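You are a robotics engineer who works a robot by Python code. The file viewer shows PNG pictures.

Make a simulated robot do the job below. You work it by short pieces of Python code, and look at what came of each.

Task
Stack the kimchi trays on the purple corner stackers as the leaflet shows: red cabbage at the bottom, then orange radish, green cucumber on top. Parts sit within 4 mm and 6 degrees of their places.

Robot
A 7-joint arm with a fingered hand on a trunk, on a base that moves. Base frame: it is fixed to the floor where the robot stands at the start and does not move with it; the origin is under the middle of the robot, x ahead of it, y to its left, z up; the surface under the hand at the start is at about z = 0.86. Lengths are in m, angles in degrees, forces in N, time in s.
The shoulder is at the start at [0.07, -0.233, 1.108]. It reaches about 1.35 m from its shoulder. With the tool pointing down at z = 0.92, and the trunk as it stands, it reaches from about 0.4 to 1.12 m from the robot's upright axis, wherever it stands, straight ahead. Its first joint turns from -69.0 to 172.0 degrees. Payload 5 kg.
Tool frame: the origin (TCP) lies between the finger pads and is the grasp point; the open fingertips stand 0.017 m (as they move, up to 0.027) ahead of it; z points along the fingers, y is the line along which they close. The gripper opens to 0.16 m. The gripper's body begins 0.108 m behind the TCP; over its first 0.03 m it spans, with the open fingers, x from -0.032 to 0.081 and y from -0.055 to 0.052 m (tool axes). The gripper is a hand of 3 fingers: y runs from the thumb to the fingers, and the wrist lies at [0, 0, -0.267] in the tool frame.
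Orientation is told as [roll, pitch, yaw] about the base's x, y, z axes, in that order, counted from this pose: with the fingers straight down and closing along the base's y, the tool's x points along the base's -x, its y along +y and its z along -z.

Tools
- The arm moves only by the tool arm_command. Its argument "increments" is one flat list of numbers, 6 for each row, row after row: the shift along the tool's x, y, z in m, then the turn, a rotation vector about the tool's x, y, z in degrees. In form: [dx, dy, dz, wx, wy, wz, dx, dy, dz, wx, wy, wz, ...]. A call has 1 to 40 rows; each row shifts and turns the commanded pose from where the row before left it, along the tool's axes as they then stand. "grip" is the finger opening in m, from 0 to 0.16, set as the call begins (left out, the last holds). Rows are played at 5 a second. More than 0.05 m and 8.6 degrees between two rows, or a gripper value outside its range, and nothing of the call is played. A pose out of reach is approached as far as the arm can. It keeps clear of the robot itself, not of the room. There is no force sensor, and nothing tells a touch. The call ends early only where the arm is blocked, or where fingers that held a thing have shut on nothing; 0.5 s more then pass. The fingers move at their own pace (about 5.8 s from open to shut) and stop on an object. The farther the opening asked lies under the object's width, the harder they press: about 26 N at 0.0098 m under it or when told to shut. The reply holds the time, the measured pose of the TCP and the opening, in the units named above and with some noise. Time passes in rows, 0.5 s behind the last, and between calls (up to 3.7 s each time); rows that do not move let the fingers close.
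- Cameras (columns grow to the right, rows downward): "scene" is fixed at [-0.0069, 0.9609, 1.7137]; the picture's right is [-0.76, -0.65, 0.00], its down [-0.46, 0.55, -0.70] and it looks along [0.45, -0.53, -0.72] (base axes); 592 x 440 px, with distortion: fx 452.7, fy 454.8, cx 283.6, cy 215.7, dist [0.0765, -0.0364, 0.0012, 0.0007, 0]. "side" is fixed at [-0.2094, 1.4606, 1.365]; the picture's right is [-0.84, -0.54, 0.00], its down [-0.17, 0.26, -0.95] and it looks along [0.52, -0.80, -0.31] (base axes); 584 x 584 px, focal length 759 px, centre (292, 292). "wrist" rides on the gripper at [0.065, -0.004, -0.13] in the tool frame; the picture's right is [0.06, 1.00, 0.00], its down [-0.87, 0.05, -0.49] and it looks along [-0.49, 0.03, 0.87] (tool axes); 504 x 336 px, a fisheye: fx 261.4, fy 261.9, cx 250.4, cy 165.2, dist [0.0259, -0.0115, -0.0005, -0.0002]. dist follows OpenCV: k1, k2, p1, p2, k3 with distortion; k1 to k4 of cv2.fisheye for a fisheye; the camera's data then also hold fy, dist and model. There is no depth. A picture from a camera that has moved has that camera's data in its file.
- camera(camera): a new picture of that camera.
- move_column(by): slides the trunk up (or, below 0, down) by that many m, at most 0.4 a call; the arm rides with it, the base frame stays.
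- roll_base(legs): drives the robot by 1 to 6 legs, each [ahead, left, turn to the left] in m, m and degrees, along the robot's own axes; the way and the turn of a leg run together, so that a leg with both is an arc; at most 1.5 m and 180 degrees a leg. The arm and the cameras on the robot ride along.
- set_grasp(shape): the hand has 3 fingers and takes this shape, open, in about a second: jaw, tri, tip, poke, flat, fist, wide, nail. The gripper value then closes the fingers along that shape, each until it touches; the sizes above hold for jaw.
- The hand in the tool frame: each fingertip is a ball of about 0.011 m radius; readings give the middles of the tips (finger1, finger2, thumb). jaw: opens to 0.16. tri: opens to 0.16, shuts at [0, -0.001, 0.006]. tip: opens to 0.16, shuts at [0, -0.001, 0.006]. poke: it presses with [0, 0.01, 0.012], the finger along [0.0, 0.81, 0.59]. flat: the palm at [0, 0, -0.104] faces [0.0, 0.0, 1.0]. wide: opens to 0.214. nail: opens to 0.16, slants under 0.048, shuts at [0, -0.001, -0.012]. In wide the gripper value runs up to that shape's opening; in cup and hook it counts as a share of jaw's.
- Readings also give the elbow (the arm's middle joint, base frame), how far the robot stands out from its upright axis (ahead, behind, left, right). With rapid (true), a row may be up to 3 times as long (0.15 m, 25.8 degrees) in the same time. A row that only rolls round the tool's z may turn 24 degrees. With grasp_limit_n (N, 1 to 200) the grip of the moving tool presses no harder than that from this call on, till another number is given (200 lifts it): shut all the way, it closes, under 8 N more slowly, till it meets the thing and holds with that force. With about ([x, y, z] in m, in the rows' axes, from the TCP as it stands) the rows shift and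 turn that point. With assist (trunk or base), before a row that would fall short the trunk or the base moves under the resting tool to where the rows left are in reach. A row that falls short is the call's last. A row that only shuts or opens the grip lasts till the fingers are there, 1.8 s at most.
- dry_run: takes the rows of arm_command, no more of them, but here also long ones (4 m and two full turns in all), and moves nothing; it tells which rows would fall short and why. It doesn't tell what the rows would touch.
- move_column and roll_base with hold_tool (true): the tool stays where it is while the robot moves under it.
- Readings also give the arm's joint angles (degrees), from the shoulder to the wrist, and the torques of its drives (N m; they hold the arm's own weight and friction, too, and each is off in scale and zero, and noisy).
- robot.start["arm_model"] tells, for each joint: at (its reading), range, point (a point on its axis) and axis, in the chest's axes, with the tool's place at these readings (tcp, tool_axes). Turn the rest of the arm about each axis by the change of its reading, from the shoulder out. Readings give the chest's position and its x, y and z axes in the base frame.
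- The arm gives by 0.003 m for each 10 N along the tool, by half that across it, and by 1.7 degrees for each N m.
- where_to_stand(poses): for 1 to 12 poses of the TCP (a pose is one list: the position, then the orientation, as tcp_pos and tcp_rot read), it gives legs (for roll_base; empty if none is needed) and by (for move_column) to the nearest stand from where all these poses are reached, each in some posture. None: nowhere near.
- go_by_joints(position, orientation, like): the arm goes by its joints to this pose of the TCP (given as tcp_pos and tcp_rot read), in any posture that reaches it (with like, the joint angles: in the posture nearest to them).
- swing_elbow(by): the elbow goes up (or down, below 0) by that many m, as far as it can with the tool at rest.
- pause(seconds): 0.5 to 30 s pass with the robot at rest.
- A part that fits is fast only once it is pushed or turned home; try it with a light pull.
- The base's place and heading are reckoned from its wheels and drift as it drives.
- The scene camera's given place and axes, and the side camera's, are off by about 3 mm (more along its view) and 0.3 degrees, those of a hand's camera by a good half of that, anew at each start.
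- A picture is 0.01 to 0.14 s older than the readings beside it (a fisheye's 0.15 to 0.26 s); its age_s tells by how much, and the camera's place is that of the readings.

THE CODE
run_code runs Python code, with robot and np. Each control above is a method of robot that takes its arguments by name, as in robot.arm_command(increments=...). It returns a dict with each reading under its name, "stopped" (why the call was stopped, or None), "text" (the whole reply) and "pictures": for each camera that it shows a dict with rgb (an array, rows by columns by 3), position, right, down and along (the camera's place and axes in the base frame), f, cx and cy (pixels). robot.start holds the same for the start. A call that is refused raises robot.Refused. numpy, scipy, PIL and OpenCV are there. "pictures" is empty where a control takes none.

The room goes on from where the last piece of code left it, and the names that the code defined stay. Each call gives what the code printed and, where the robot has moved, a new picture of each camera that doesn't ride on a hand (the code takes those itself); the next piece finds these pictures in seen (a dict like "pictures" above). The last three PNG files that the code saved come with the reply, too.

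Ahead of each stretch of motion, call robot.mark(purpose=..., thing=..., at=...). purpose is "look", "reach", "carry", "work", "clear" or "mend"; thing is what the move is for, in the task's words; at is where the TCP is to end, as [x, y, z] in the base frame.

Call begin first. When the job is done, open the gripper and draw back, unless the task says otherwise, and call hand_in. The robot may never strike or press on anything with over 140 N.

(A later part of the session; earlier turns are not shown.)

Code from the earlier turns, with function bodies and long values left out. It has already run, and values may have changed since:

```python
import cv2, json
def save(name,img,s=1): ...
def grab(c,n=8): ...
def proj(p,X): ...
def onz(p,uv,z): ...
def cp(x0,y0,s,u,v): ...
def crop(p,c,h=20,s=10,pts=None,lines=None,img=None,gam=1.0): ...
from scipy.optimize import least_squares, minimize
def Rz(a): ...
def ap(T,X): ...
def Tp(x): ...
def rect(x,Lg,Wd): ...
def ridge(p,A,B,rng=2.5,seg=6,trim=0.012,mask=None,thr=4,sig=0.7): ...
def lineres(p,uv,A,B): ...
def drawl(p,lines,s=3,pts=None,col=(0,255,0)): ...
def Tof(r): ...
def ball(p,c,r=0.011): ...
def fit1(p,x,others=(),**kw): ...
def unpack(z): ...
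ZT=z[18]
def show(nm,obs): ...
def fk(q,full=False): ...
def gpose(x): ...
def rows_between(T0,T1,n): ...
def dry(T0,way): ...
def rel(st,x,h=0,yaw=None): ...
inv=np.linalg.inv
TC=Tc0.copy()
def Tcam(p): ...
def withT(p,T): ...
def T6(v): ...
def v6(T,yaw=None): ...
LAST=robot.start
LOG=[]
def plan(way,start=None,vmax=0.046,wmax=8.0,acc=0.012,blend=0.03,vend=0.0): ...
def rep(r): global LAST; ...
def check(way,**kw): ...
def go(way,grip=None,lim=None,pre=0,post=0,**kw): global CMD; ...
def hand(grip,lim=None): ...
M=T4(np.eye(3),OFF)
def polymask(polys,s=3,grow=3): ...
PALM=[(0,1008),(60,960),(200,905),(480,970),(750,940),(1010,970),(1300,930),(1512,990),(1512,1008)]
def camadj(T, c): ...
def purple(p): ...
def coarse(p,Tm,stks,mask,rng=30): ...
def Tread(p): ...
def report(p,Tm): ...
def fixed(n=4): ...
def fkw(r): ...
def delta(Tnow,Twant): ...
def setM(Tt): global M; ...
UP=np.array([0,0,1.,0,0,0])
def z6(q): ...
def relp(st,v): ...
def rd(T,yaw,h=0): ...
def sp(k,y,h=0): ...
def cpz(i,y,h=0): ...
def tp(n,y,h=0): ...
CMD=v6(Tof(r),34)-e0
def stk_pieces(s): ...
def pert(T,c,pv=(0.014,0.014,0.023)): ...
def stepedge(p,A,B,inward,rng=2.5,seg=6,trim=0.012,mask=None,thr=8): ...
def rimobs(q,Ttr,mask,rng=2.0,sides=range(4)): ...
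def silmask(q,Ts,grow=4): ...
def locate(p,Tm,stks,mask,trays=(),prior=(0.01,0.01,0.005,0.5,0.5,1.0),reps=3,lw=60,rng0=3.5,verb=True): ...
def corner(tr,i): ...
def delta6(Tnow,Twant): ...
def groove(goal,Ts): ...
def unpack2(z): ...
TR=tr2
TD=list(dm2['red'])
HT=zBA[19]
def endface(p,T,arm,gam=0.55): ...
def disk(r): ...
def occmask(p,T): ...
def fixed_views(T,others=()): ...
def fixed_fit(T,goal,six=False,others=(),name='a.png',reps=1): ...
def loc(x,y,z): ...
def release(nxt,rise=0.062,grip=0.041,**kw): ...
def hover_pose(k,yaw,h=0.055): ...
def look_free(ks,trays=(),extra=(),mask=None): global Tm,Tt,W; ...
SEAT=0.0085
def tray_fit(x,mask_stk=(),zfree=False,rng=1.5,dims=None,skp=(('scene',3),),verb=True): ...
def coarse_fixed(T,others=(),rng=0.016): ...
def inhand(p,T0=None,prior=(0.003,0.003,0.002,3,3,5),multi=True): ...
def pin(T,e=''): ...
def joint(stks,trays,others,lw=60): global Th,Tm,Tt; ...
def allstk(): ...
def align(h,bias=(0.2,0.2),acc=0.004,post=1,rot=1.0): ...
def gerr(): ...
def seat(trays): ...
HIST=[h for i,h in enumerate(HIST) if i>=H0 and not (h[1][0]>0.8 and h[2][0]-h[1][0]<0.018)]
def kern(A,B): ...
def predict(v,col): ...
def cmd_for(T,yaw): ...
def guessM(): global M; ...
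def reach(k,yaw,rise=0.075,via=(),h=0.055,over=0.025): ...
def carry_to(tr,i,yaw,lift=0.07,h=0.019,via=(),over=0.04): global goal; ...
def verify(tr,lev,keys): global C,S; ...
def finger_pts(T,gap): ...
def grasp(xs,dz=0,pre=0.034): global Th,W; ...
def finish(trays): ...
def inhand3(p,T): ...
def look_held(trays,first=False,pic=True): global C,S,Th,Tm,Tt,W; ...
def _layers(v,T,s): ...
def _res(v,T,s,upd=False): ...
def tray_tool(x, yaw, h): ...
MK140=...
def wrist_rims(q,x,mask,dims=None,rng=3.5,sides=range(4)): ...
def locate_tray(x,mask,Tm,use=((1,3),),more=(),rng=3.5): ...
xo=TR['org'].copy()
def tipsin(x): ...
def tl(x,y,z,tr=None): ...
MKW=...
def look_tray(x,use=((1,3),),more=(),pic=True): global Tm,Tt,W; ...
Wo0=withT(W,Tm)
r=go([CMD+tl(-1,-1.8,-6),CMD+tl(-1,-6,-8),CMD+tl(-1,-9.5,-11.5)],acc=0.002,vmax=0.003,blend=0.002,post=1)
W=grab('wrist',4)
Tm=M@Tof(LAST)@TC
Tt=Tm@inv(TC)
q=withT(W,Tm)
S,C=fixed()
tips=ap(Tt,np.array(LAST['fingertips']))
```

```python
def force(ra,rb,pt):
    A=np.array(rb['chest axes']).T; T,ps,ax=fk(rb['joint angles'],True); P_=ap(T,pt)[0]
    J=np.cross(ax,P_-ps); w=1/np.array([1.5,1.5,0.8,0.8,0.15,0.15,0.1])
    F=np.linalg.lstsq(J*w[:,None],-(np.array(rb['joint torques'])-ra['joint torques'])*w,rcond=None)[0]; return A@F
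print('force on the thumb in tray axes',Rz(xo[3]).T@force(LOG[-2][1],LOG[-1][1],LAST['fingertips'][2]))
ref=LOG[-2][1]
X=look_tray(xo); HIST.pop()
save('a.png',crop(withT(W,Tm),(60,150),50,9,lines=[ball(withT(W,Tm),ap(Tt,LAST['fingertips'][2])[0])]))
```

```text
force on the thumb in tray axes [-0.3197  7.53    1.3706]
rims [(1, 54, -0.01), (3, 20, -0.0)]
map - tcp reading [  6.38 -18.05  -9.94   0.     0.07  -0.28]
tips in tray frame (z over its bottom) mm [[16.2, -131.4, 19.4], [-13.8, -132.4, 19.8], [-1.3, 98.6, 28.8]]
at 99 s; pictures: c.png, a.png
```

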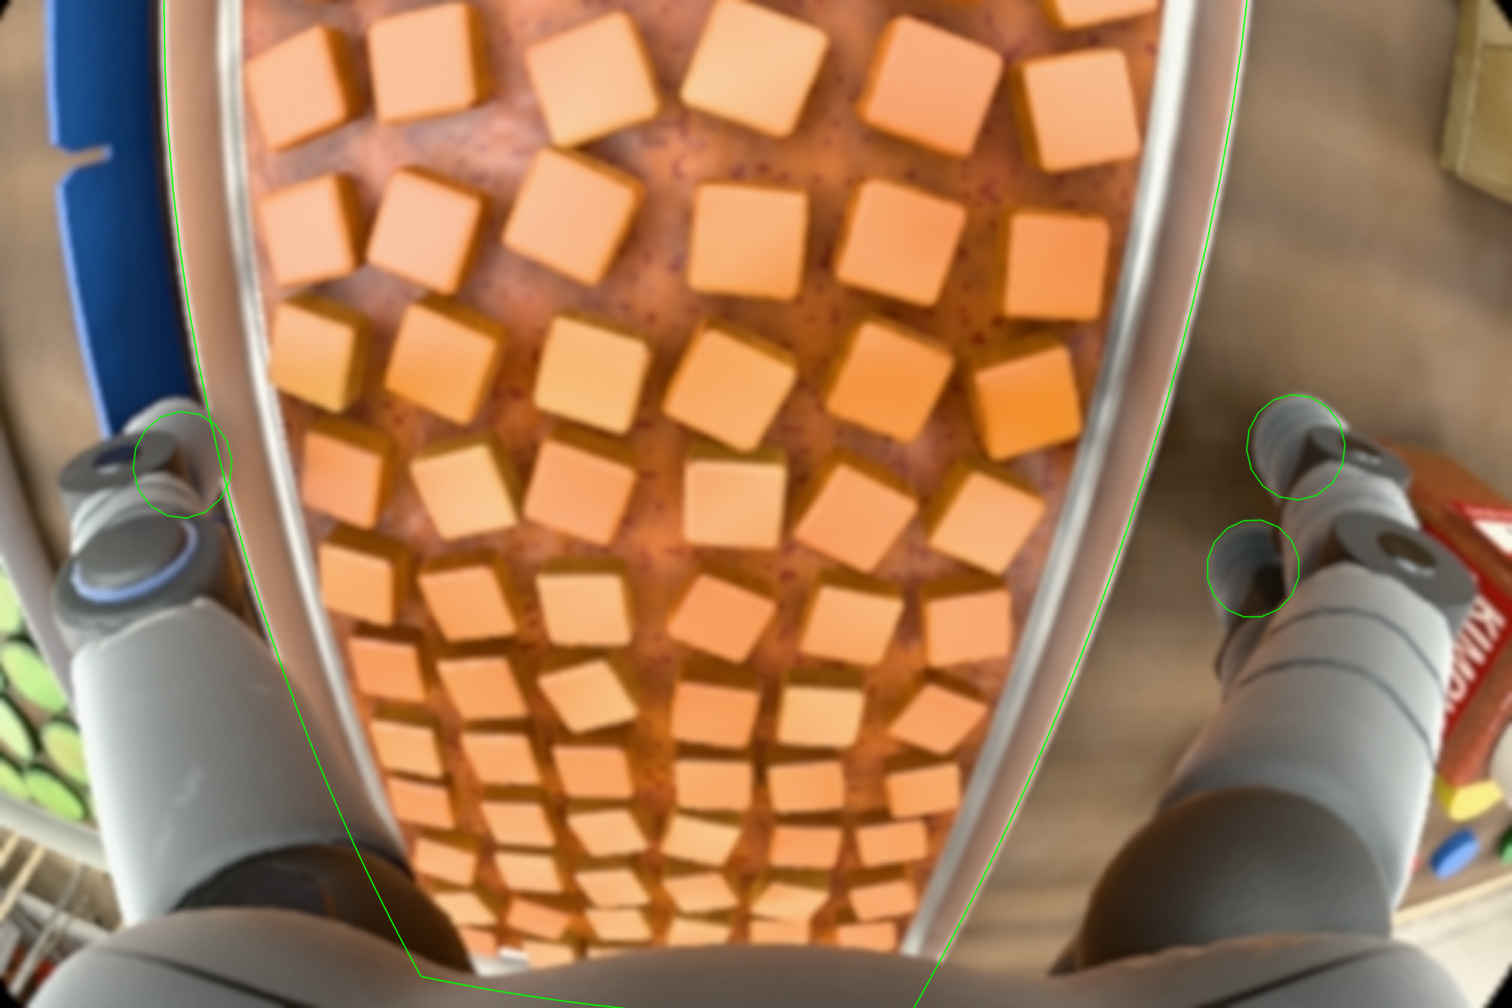

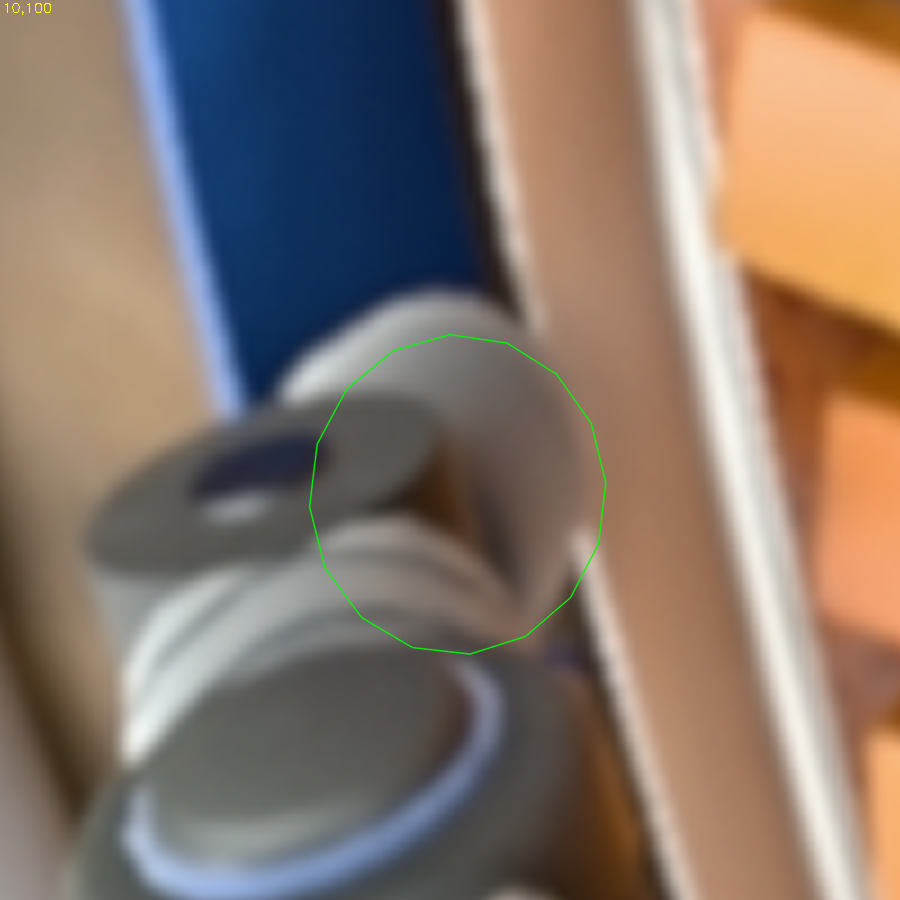

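```python
def div_gap(q,x):
    a=q['rgb'].astype(np.float32); bl=a[...,2]-a[...,0]; out=[]
    for v in (15,30,80,100):
        row=bl[v,:140]; i=np.nonzero(row>20)[0]
        if len(i)==0: continue
        i=i[0]; u=i-1+(20-row[i-1])/(row[i]-row[i-1]); out.append(ap(inv(Tp(x)),onz(q,(u,v),x[2]+0.0115))[0,1])
    print('divider top outer edge, y in tray frame mm',np.round(np.array(out)*1e3,1)); return np.median(out)
d0=div_gap(Wo0,xo); div_gap(withT(W,Tm),xo)
r=go([CMD+tl(0,-7,-0.5)],acc=0.002,vmax=0.003,post=1)
print('force on the thumb in tray axes',Rz(xo[3]).T@force(ref,LOG[-1][1],LAST['fingertips'][2]))
W=grab('wrist',4); Tm=M@Tof(LAST)@TC; Tt=Tm@inv(TC); q=withT(W,Tm); tipsin(xo); div_gap(q,xo)
save('c.png',drawl(q,[rect(xo,*TD)]+[ball(q,t) for t in ap(Tt,np.array(LAST['fingertips']))],3))
```

```text
divider top outer edge, y in tray frame mm [119.3 119.4 119.5 119.7]
divider top outer edge, y in tray frame mm [119.2 119.4 119.5 119.5]
5 rows t 100.5 stop None tcp [  0.387   -0.3668   0.8751  -1.9      0.2    170.2   ] err mm/deg [-0.36  2.08  5.68 -1.9   0.2   0.28] gap 0.2033
  q [89.3, 106.4, -118.5, 103.1, -60.5, -4.7, -162.1] tq [0.94, 0.08, 13.93, 0.92, -0.32, -0.76, -0.18] elbow [0.0119, -0.4167, 1.4455] trunk [-0.851, 0.089]
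  tips [[0.0154, 0.1129, -0.0076], [-0.0146, 0.1137, -0.0081], [-0.0002, -0.1108, -0.0077]]
force on the thumb in tray axes [-0.5321  0.5033  4.8694]
tips in tray frame (z over its bottom) mm [[15.3, -139.4, 20.4], [-14.7, -140.4, 20.8], [-1.5, 84.1, 27.9]]
divider top outer edge, y in tray frame mm [121.1 121.2 121.7 121.7]
at 100 s; pictures: scene, side, c.png
```

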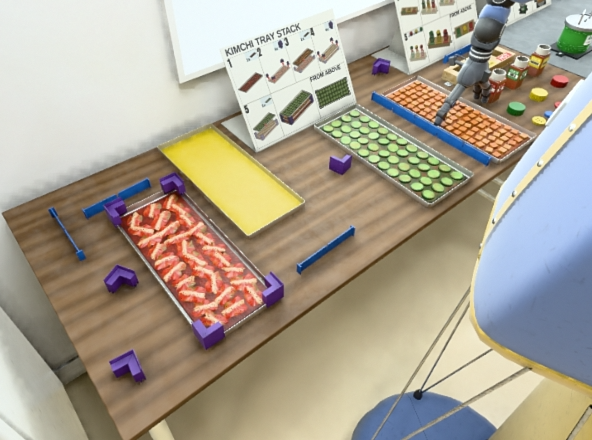

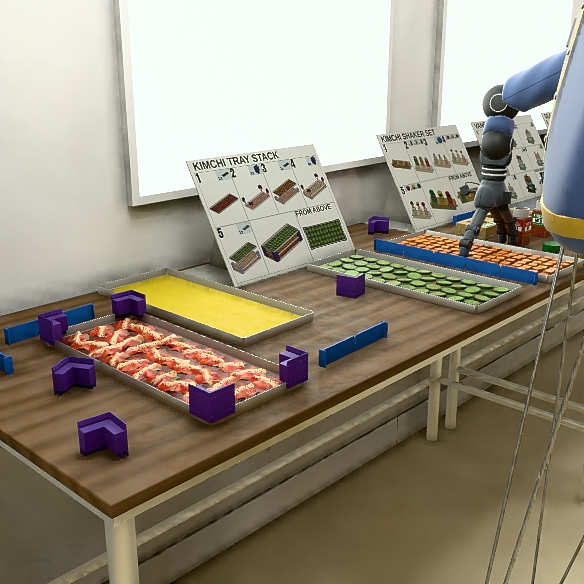

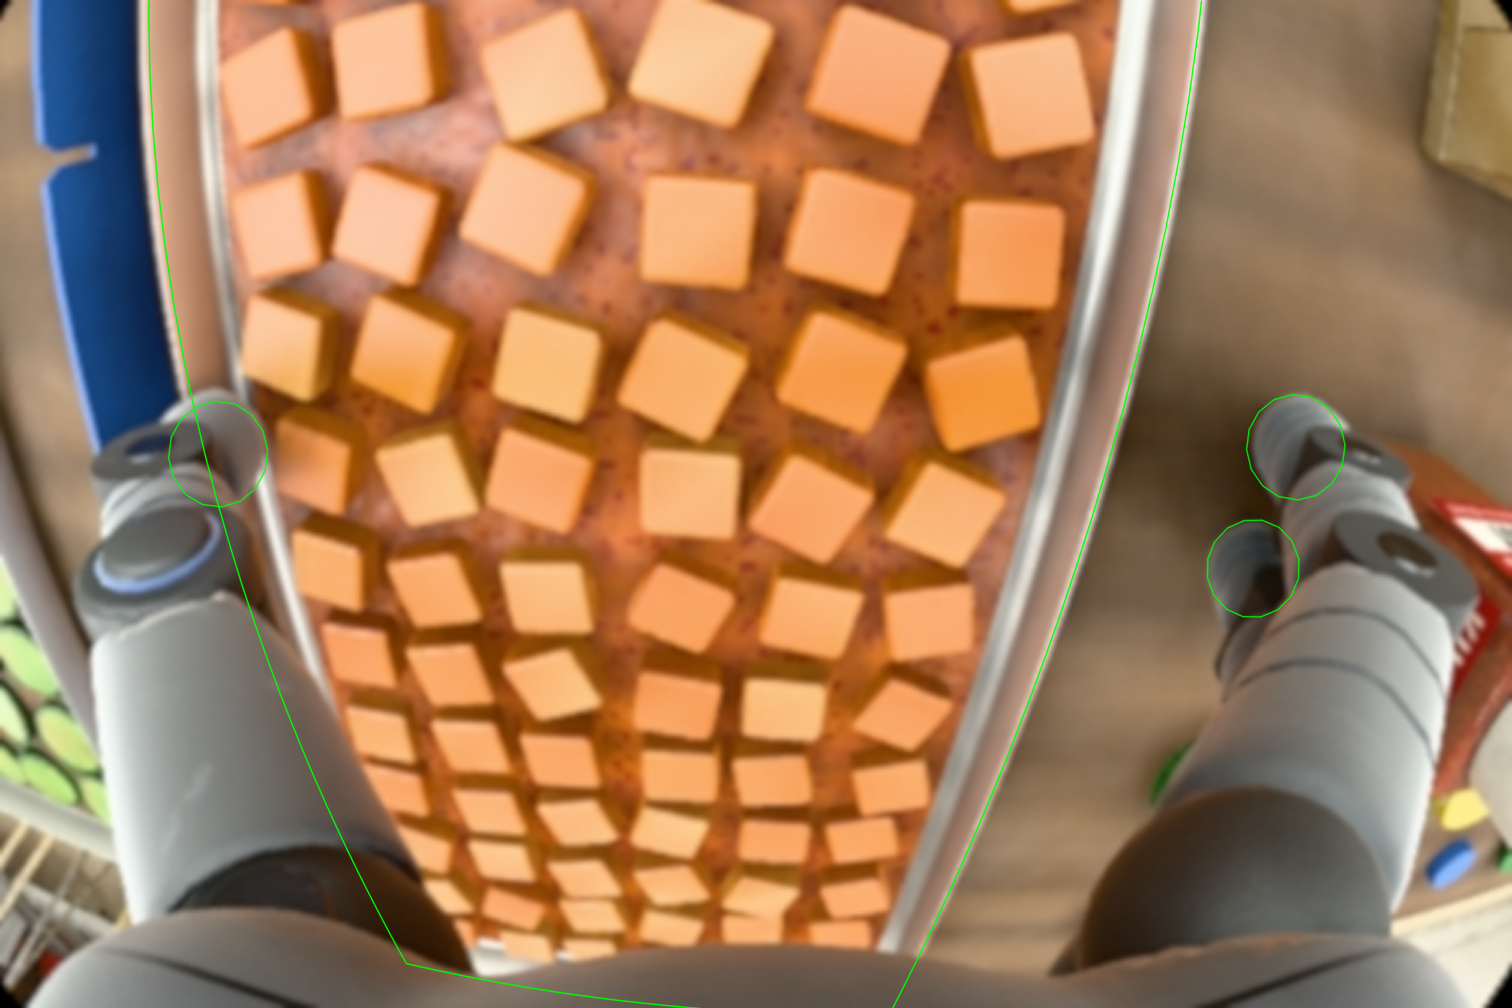

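```python
robot.mark(purpose='mend',thing='orange radish tray',at=(CMD+tl(0,23,-8))[:3].tolist())
r=go([CMD+tl(0,0,12.5),CMD+tl(0,18.5,12)],grip=0.199,acc=0.004,blend=0.006,post=1)
X=look_tray(xo); div_gap(withT(W,Tm),xo)
```

```text
7 rows t 102.1 stop None tcp [  0.3906  -0.3488   0.8823   0.1     -0.1    170.    ] err mm/deg [-0.17  1.9   0.88  0.1  -0.1   0.08] gap 0.1982
  q [88.4, 105.5, -117.0, 106.0, -62.4, -7.5, -158.4] tq [4.18, 1.3, 17.51, 0.56, -0.1, 0.02, -0.31] elbow [0.0197, -0.4168, 1.4504] trunk [-0.851, 0.089]
  tips [[0.015, 0.1099, -0.0068], [-0.0143, 0.1101, -0.0071], [0.0004, -0.112, -0.0079]]
rims [(1, 55, -0.0), (3, 33, -0.0)]
map - tcp reading [  6.4  -19.47  -9.95   0.     0.05  -0.31]
tips in tray frame (z over its bottom) mm [[15.5, -119.2, 30.7], [-13.8, -119.6, 31.0], [-0.2, 102.6, 31.4]]
divider top outer edge, y in tray frame mm [119.3 119.4 119.5 119.6]
at 102 s; pictures: scene, side, c.png
```

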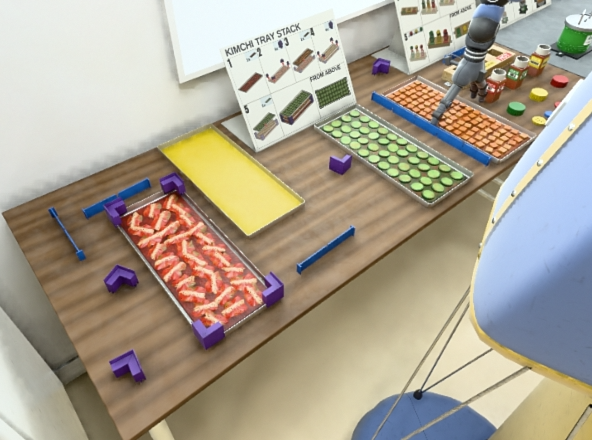

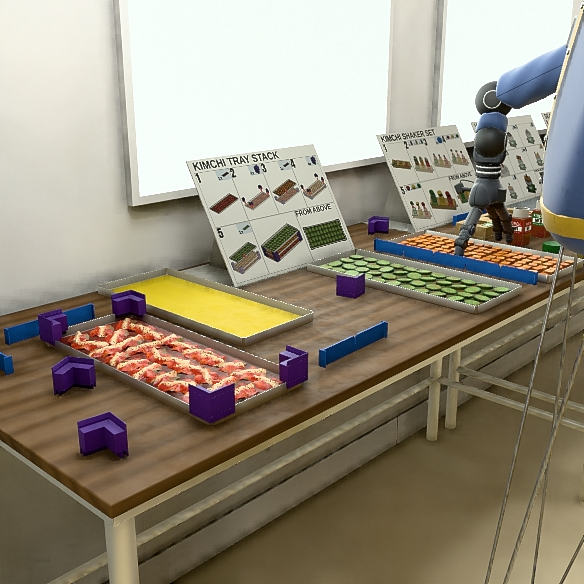

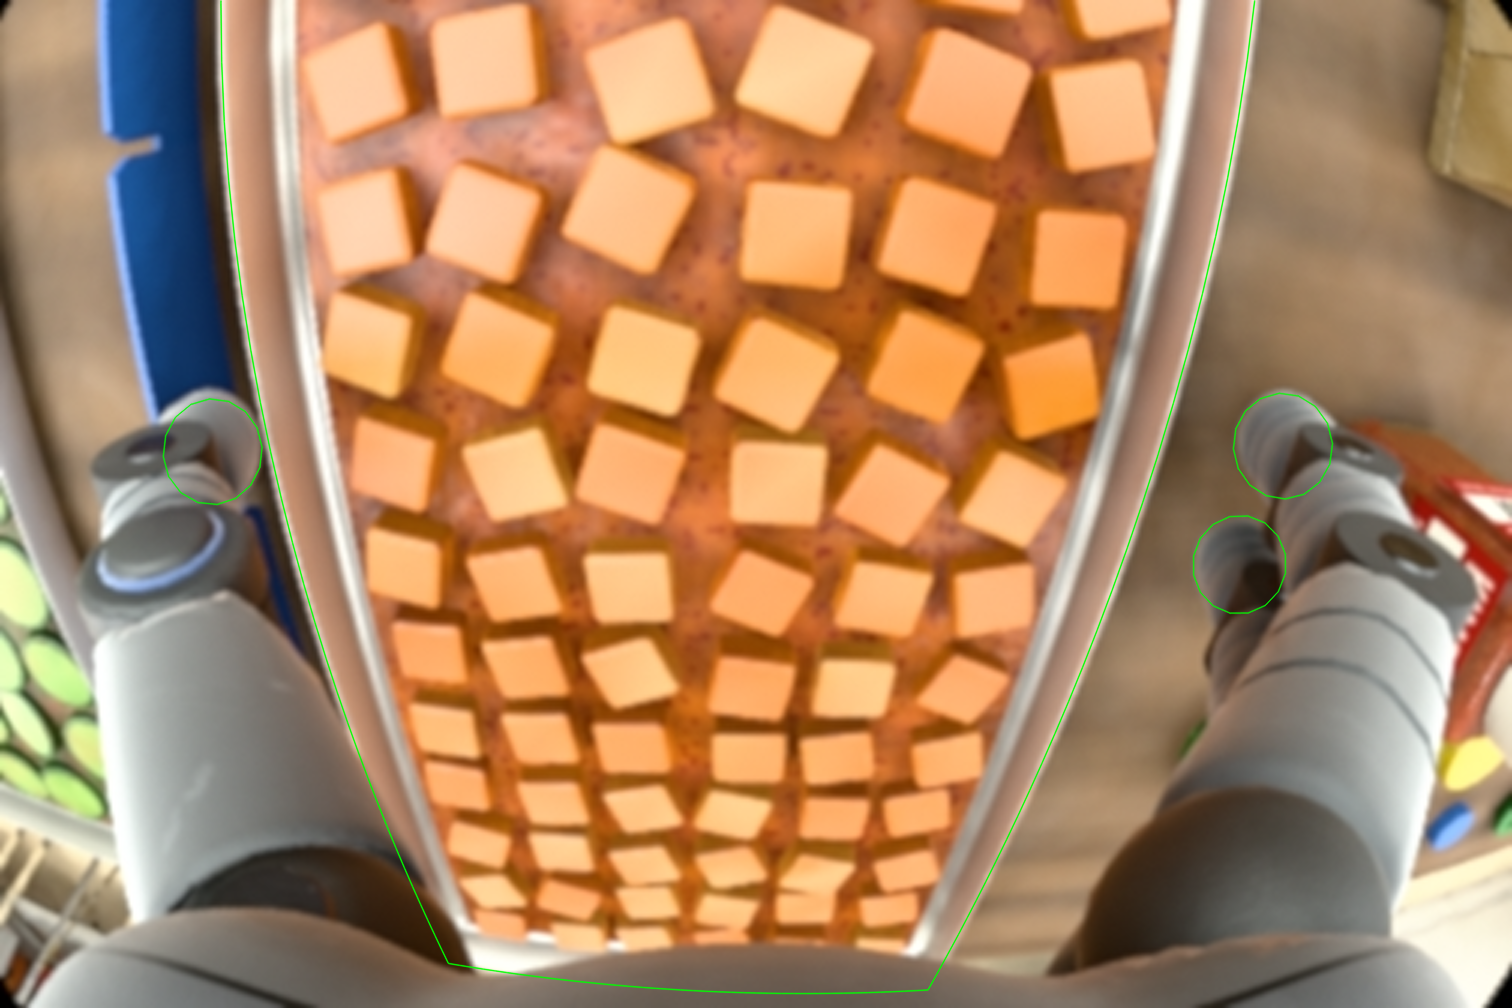

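```python
robot.mark(purpose='reach',thing='orange radish tray',at=(CMD+tl(-0.5,6.8,-17.5))[:3].tolist())
ref=LOG[-1][1]
r=go([CMD+tl(-0.5,6.8,-2.5),CMD+tl(-0.5,6.8,-17.5)],acc=0.002,vmax=0.004,blend=0.002,post=1)
print('force',Rz(xo[3]).T@force(ref,LOG[-1][1],LAST['fingertips'][2]))
X=look_tray(xo); div_gap(withT(W,Tm),xo)
```

```text
9 rows t 104.0 stop None tcp [  0.3911  -0.3434   0.8658   0.1     -0.1    170.    ] err mm/deg [-0.43  0.52  1.88  0.1  -0.1   0.08] gap 0.1982
  q [89.2, 104.5, -119.9, 105.7, -60.3, -8.1, -158.0] tq [4.39, 0.94, 16.59, 1.81, -0.24, 0.04, -0.27] elbow [0.027, -0.421, 1.4471] trunk [-0.851, 0.089]
  tips [[0.015, 0.1099, -0.0068], [-0.0143, 0.1101, -0.0071], [0.0004, -0.112, -0.0079]]
force [ 0.357  -1.0493  2.2149]
rims [(1, 39, -0.01), (3, 25, 0.01)]
map - tcp reading [  6.48 -17.45 -10.64  -0.     0.04  -0.28]
tips in tray frame (z over its bottom) mm [[14.8, -111.8, 13.5], [-14.5, -112.2, 13.8], [-1.1, 110.0, 14.2]]
divider top outer edge, y in tray frame mm [126.7 126.8 126.3 126.2]
at 104 s; pictures: scene, side, c.png
```

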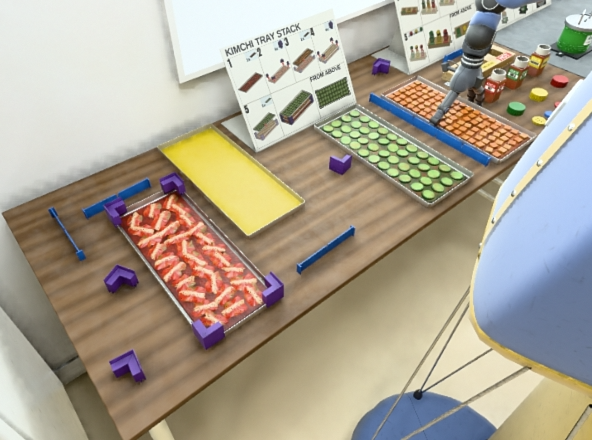

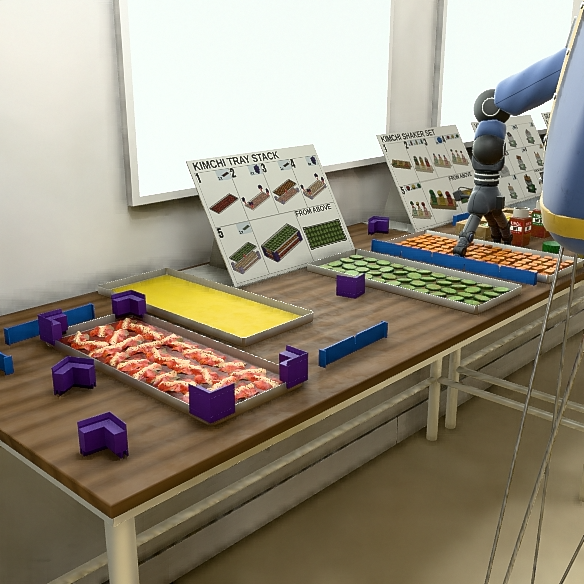

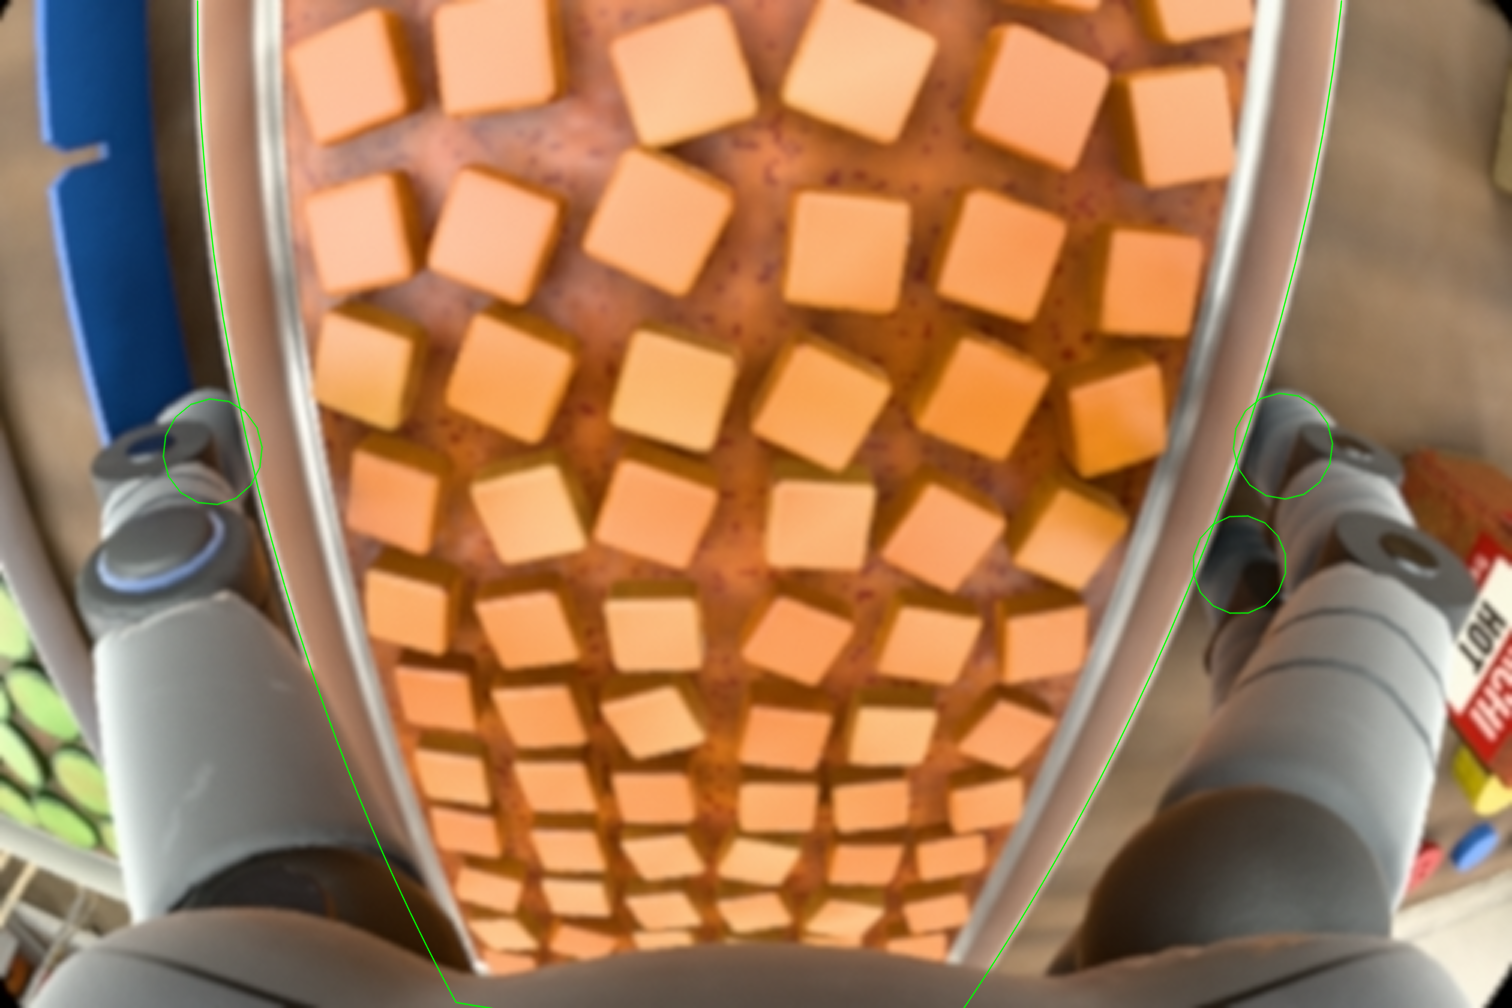

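```python
Wo1=withT(W,Tm); ref=LOG[-1][1]
r=go([CMD+tl(0,0.7,0)],grip=0.183,lim=200,post=3)
print('force',Rz(xo[3]).T@force(ref,LOG[-1][1],[0,0,0]))
X=look_tray(xo); HIST.pop()
```

```text
4 rows t 105.6 stop None tcp [  0.3902  -0.343    0.8677  -0.3     -0.1    170.    ] err mm/deg [-1.45  0.23  3.78 -0.3  -0.1   0.08] gap 0.1923
  q [89.3, 104.6, -119.7, 105.7, -60.4, -7.8, -158.1] tq [4.02, 0.38, 14.39, 0.56, -0.2, -0.46, -0.19] elbow [0.027, -0.4138, 1.4441] trunk [-0.851, 0.089]
  tips [[0.0148, 0.1047, -0.0036], [-0.0157, 0.1047, -0.0031], [-0.0001, -0.1059, -0.0048]]
force [-0.8694  1.5678  5.9883]
rims [(1, 39, -0.0), (3, 27, 0.0)]
map - tcp reading [  6.49 -16.85 -11.05  -0.     0.03  -0.27]
tips in tray frame (z over its bottom) mm [[13.5, -105.8, 11.0], [-17.0, -106.0, 10.5], [-2.6, 104.7, 13.3]]
at 106 s; pictures: scene, side, c.png
```

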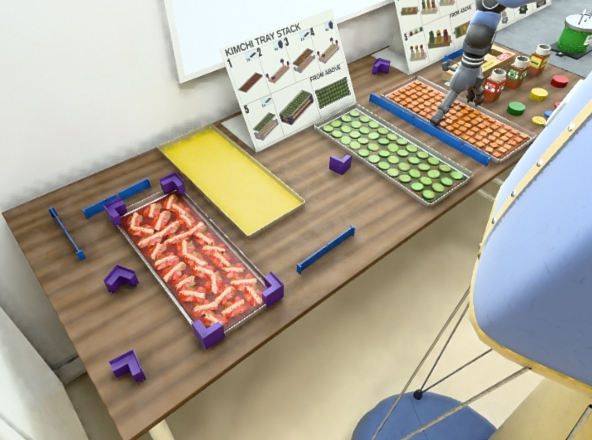

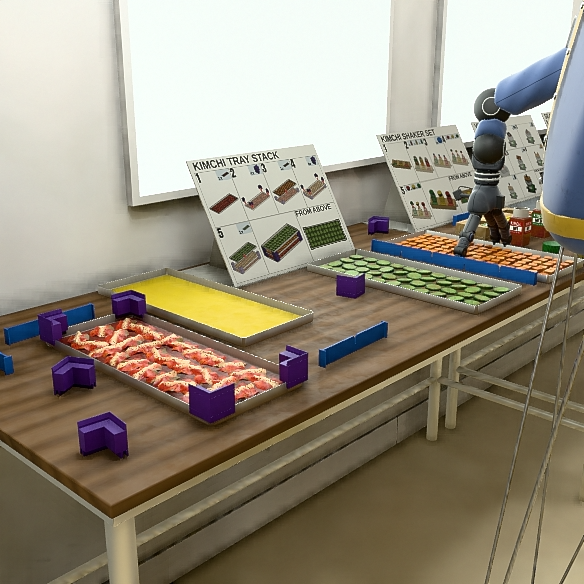

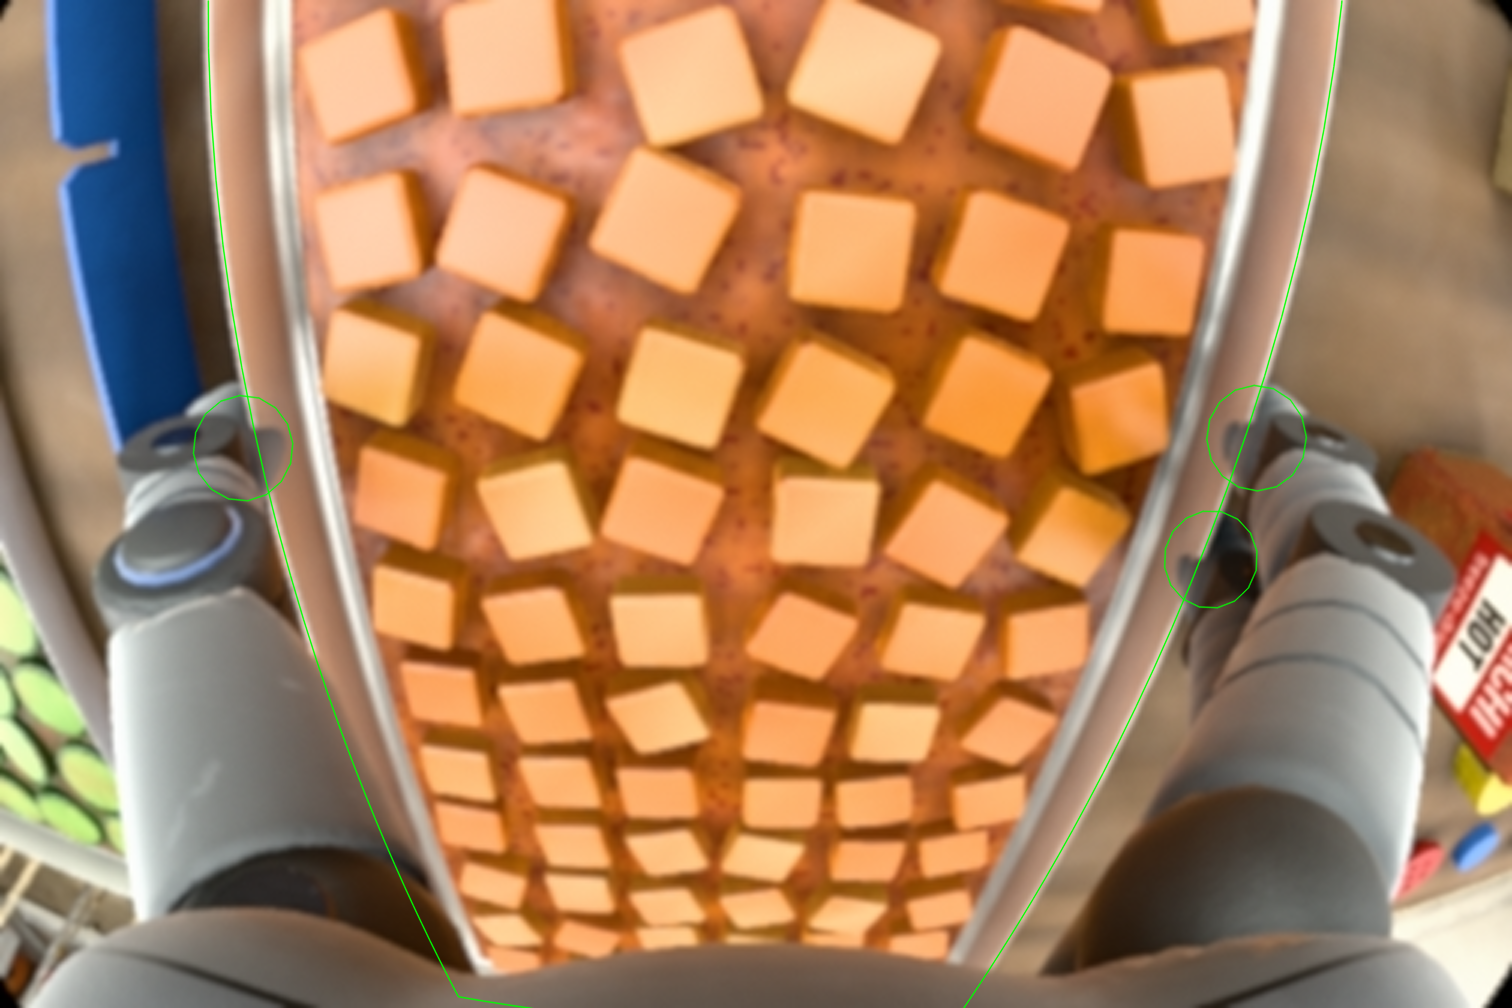

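```python
def set_tray_ref(x,top=-0.0055):
    global TREF,Tth
    q=withT(W,Tm); g=cv2.cvtColor(W['rgb'],cv2.COLOR_RGB2GRAY); X,Y=np.meshgrid(np.arange(504),np.arange(336))
    Pp=ap(inv(Tp(x)),onz(q,np.c_[X.ravel(),Y.ravel()],x[2]+top)); m=((np.abs(Pp[:,1])<0.08)&(np.abs(Pp[:,0])<0.19)).reshape(X.shape)&cv2.erode(MKW.astype(np.uint8),disk(8)).astype(bool)&(Y>10)
    pts=cv2.goodFeaturesToTrack(g,250,0.03,6,mask=m.astype(np.uint8))[:,0]
    TREF=(g,pts,ap(inv(Tp(x)),onz(q,pts,x[2]+top)),inv(Tt)@Tp(x)); Tth=TREF[3]; print(len(pts),'points')
def hp(g):
    g=g.astype(np.float32); d=g-cv2.GaussianBlur(g,(0,0),6); return np.clip(128+40*d/np.sqrt(cv2.GaussianBlur(d*d,(0,0),10)+4),0,255).astype(np.uint8)
def tray_in_hand():
    global Tth
    g0,pts,X,T0=TREF; g=cv2.cvtColor(W['rgb'],cv2.COLOR_RGB2GRAY); q=withT(W,TC)
    p1,st,er=cv2.calcOpticalFlowPyrLK(hp(g0),hp(g),pts.reshape(-1,1,2),None,winSize=(17,17),maxLevel=2); ok=st.ravel()>0; p1=p1[:,0]
    s=least_squares(lambda c:(proj(q,ap(pert(T0,c,(0,0,-0.008)),X[ok]))-p1[ok]).ravel()/0.2,np.zeros(6),loss='soft_l1',x_scale=[1e-3]*3+[.3]*3)
    Tth=pert(T0,s.x,(0,0,-0.008)); print('tray slip in hand mm/deg',np.round(s.x*[1e3,1e3,1e3,1,1,1],2),'med px',round(float(np.median(np.abs(s.fun))*0.2),2)); return s.x
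set_tray_ref(xo)
PITCH=0.0373-SEAT+HT+0.0005   # rim to rim
x1=TR['red'].copy(); x1[2]+=PITCH
tgt=cmd_for(Tp(x1)@inv(Tth),170); print(PITCH,tgt)
robot.mark(purpose='carry',thing='orange radish tray',at=tgt[:3].tolist())
r=go([CMD+0.026*UP],acc=0.002,vmax=0.006,post=1)
print('force',Rz(xo[3]).T@force(ref,LOG[-1][1],[0,0,0]))
W=grab('wrist',4); tray_in_hand(); save('c.png',W['rgb'],3)
S,C=fixed(); Ttr=M@Tof(LAST)@Tth
RECT=np.array([[1,1,0],[1,-1,0],[-1,-1,0],[-1,1,0],[1,1,0]])*[TD[0]/2,TD[1]/2,0]
save('b.png',np.hstack([crop(p,proj(p,Ttr[:3,3])[0],100,4,lines=[ap(Ttr,RECT)],gam=0.8) for p in (S,C)]))
```

```text
250 points
0.04878511089186477 [  0.5996   0.588    0.9139  -0.3001  -0.0725 169.8637]
9 rows t 108.0 stop None tcp [  0.3918  -0.3422   0.8905   0.      -0.1    170.2   ] err mm/deg [ 0.15  1.03  0.58  0.   -0.1   0.28] gap 0.1752
  q [88.9, 105.8, -116.2, 107.2, -63.7, -7.9, -157.5] tq [3.38, 1.14, 16.27, 1.99, -0.07, -0.12, -0.09] elbow [0.0139, -0.4162, 1.4475] trunk [-0.851, 0.089]
  tips [[0.015, 0.099, 0.0013], [-0.0155, 0.0995, 0.001], [0.0001, -0.1, 0.0]]
force [-0.6038  0.26    1.7997]
tray slip in hand mm/deg [-2.67 -0.88 -5.12 -0.44 -0.13  1.2 ] med px 6.24
at 108 s; pictures: scene, side, c.png, b.png
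```

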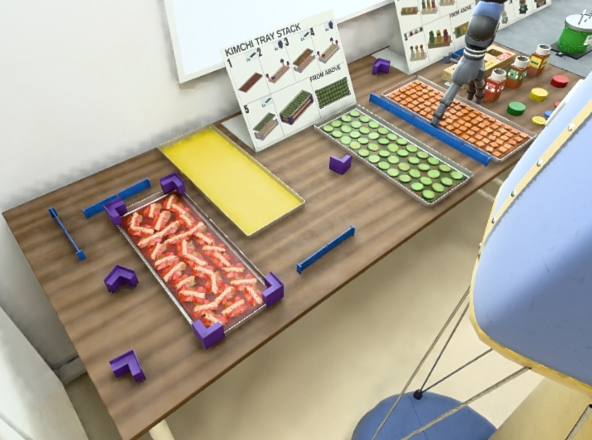

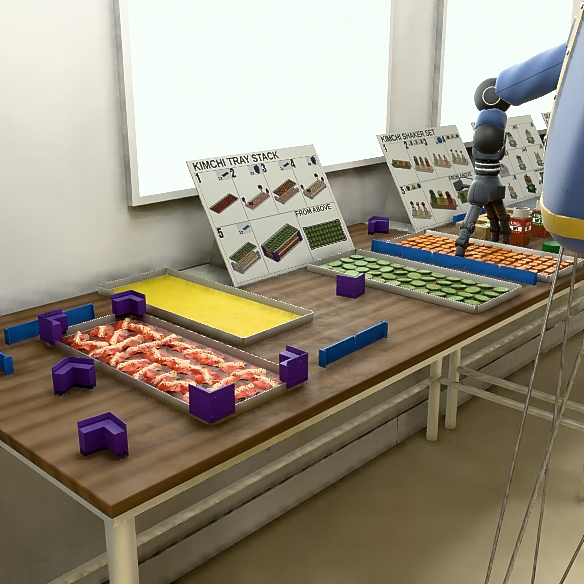

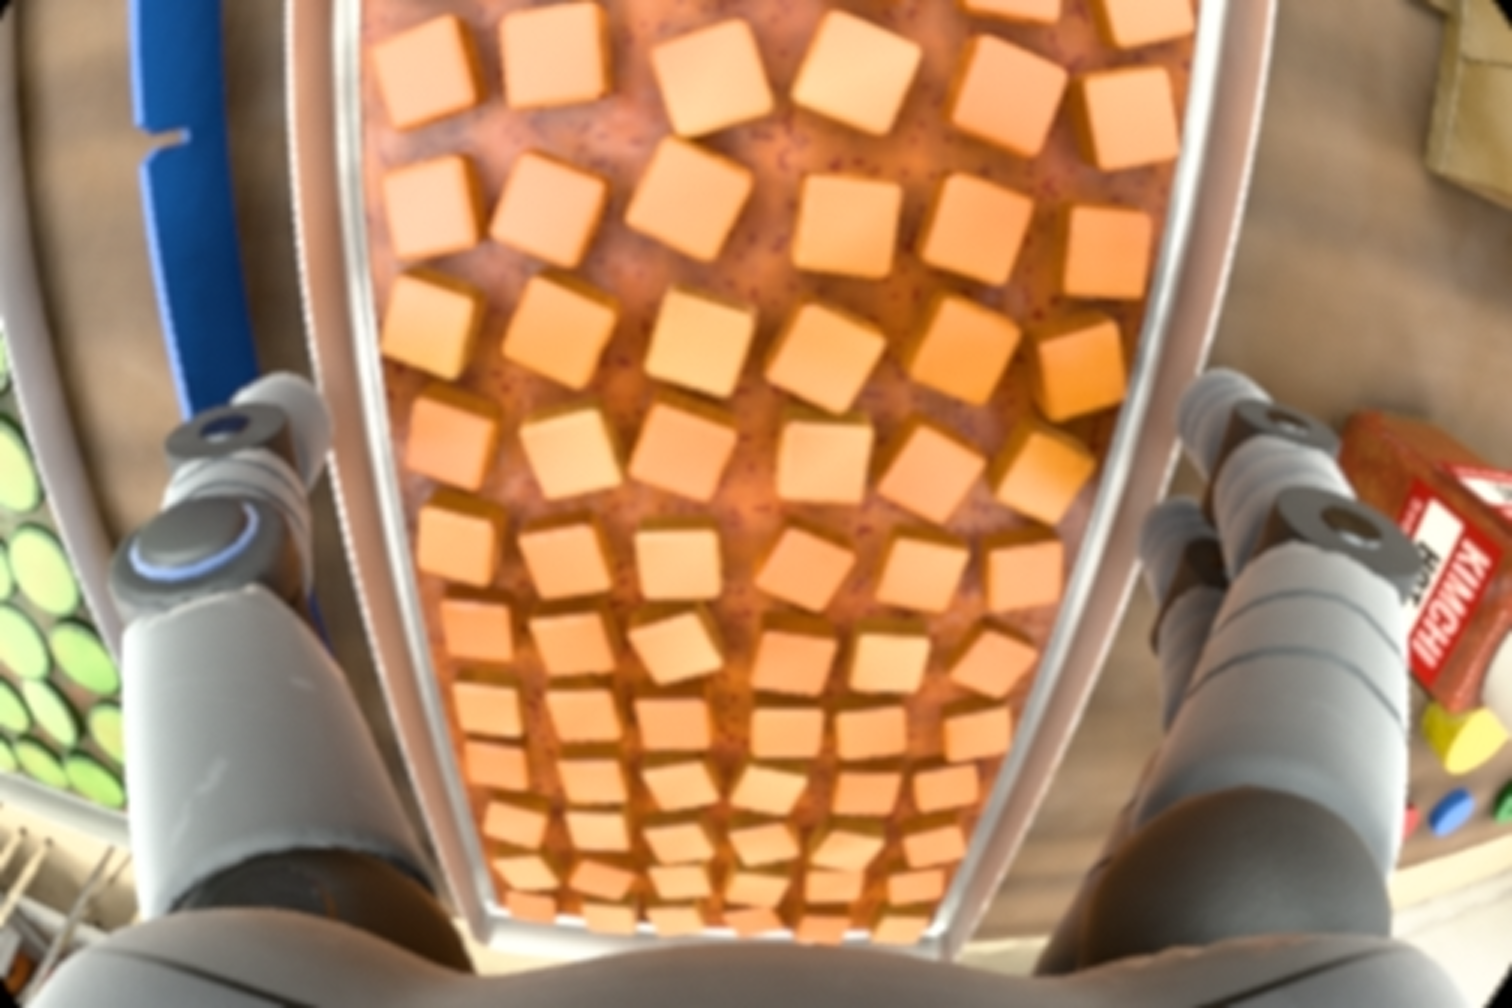

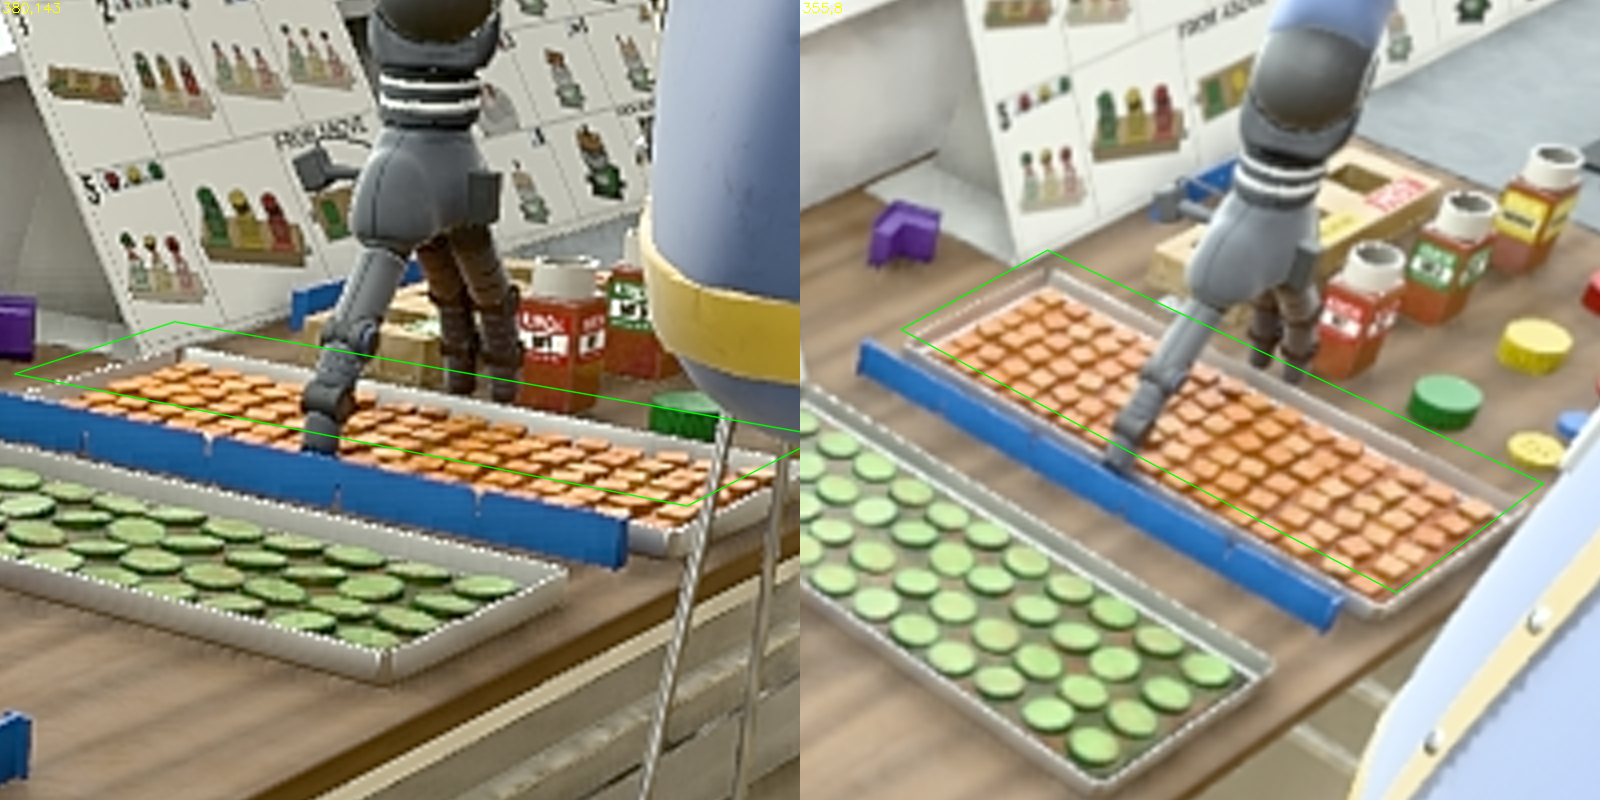

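```python
import inspect
print(LAST['text'])
S,C=fixed()
W=grab('wrist',2)
save('a.png',W['rgb'],2)
save('b.png',C['rgb'],2)
save('c.png',S['rgb'],2)
```

```text
clock: 108.0
tcp_pos: [0.3918, -0.3422, 0.8905]
tcp_rot: [0.0, -0.1, 170.2]
finger_gap: 0.1752
shape: wide
fingertips: [[0.015, 0.099, 0.0013], [-0.0155, 0.0995, 0.001], [0.0001, -0.1, 0.0]]
joint angles: [88.9, 105.8, -116.2, 107.2, -63.7, -7.9, -157.5]
joint torques: [3.38, 1.14, 16.27, 1.99, -0.07, -0.12, -0.09]
elbow: [0.0139, -0.4162, 1.4475]
joints allow a turn about the tool's z of: [330.0, -10.0]
trunk travel left (down, up): [-0.851, 0.089]
robot x, y, heading: [-0.1068, 0.3578, 13.1]
stands out: [0.419, 0.28, 0.28, 0.907]
chest position: [-0.1052, 0.348, 1.4627]
chest axes: [[0.9744, 0.2247, -0.0009], [-0.2246, 0.9744, 0.0068], [0.0024, -0.0064, 1.0]]
at 108 s; pictures: a.png, b.png, c.png
```

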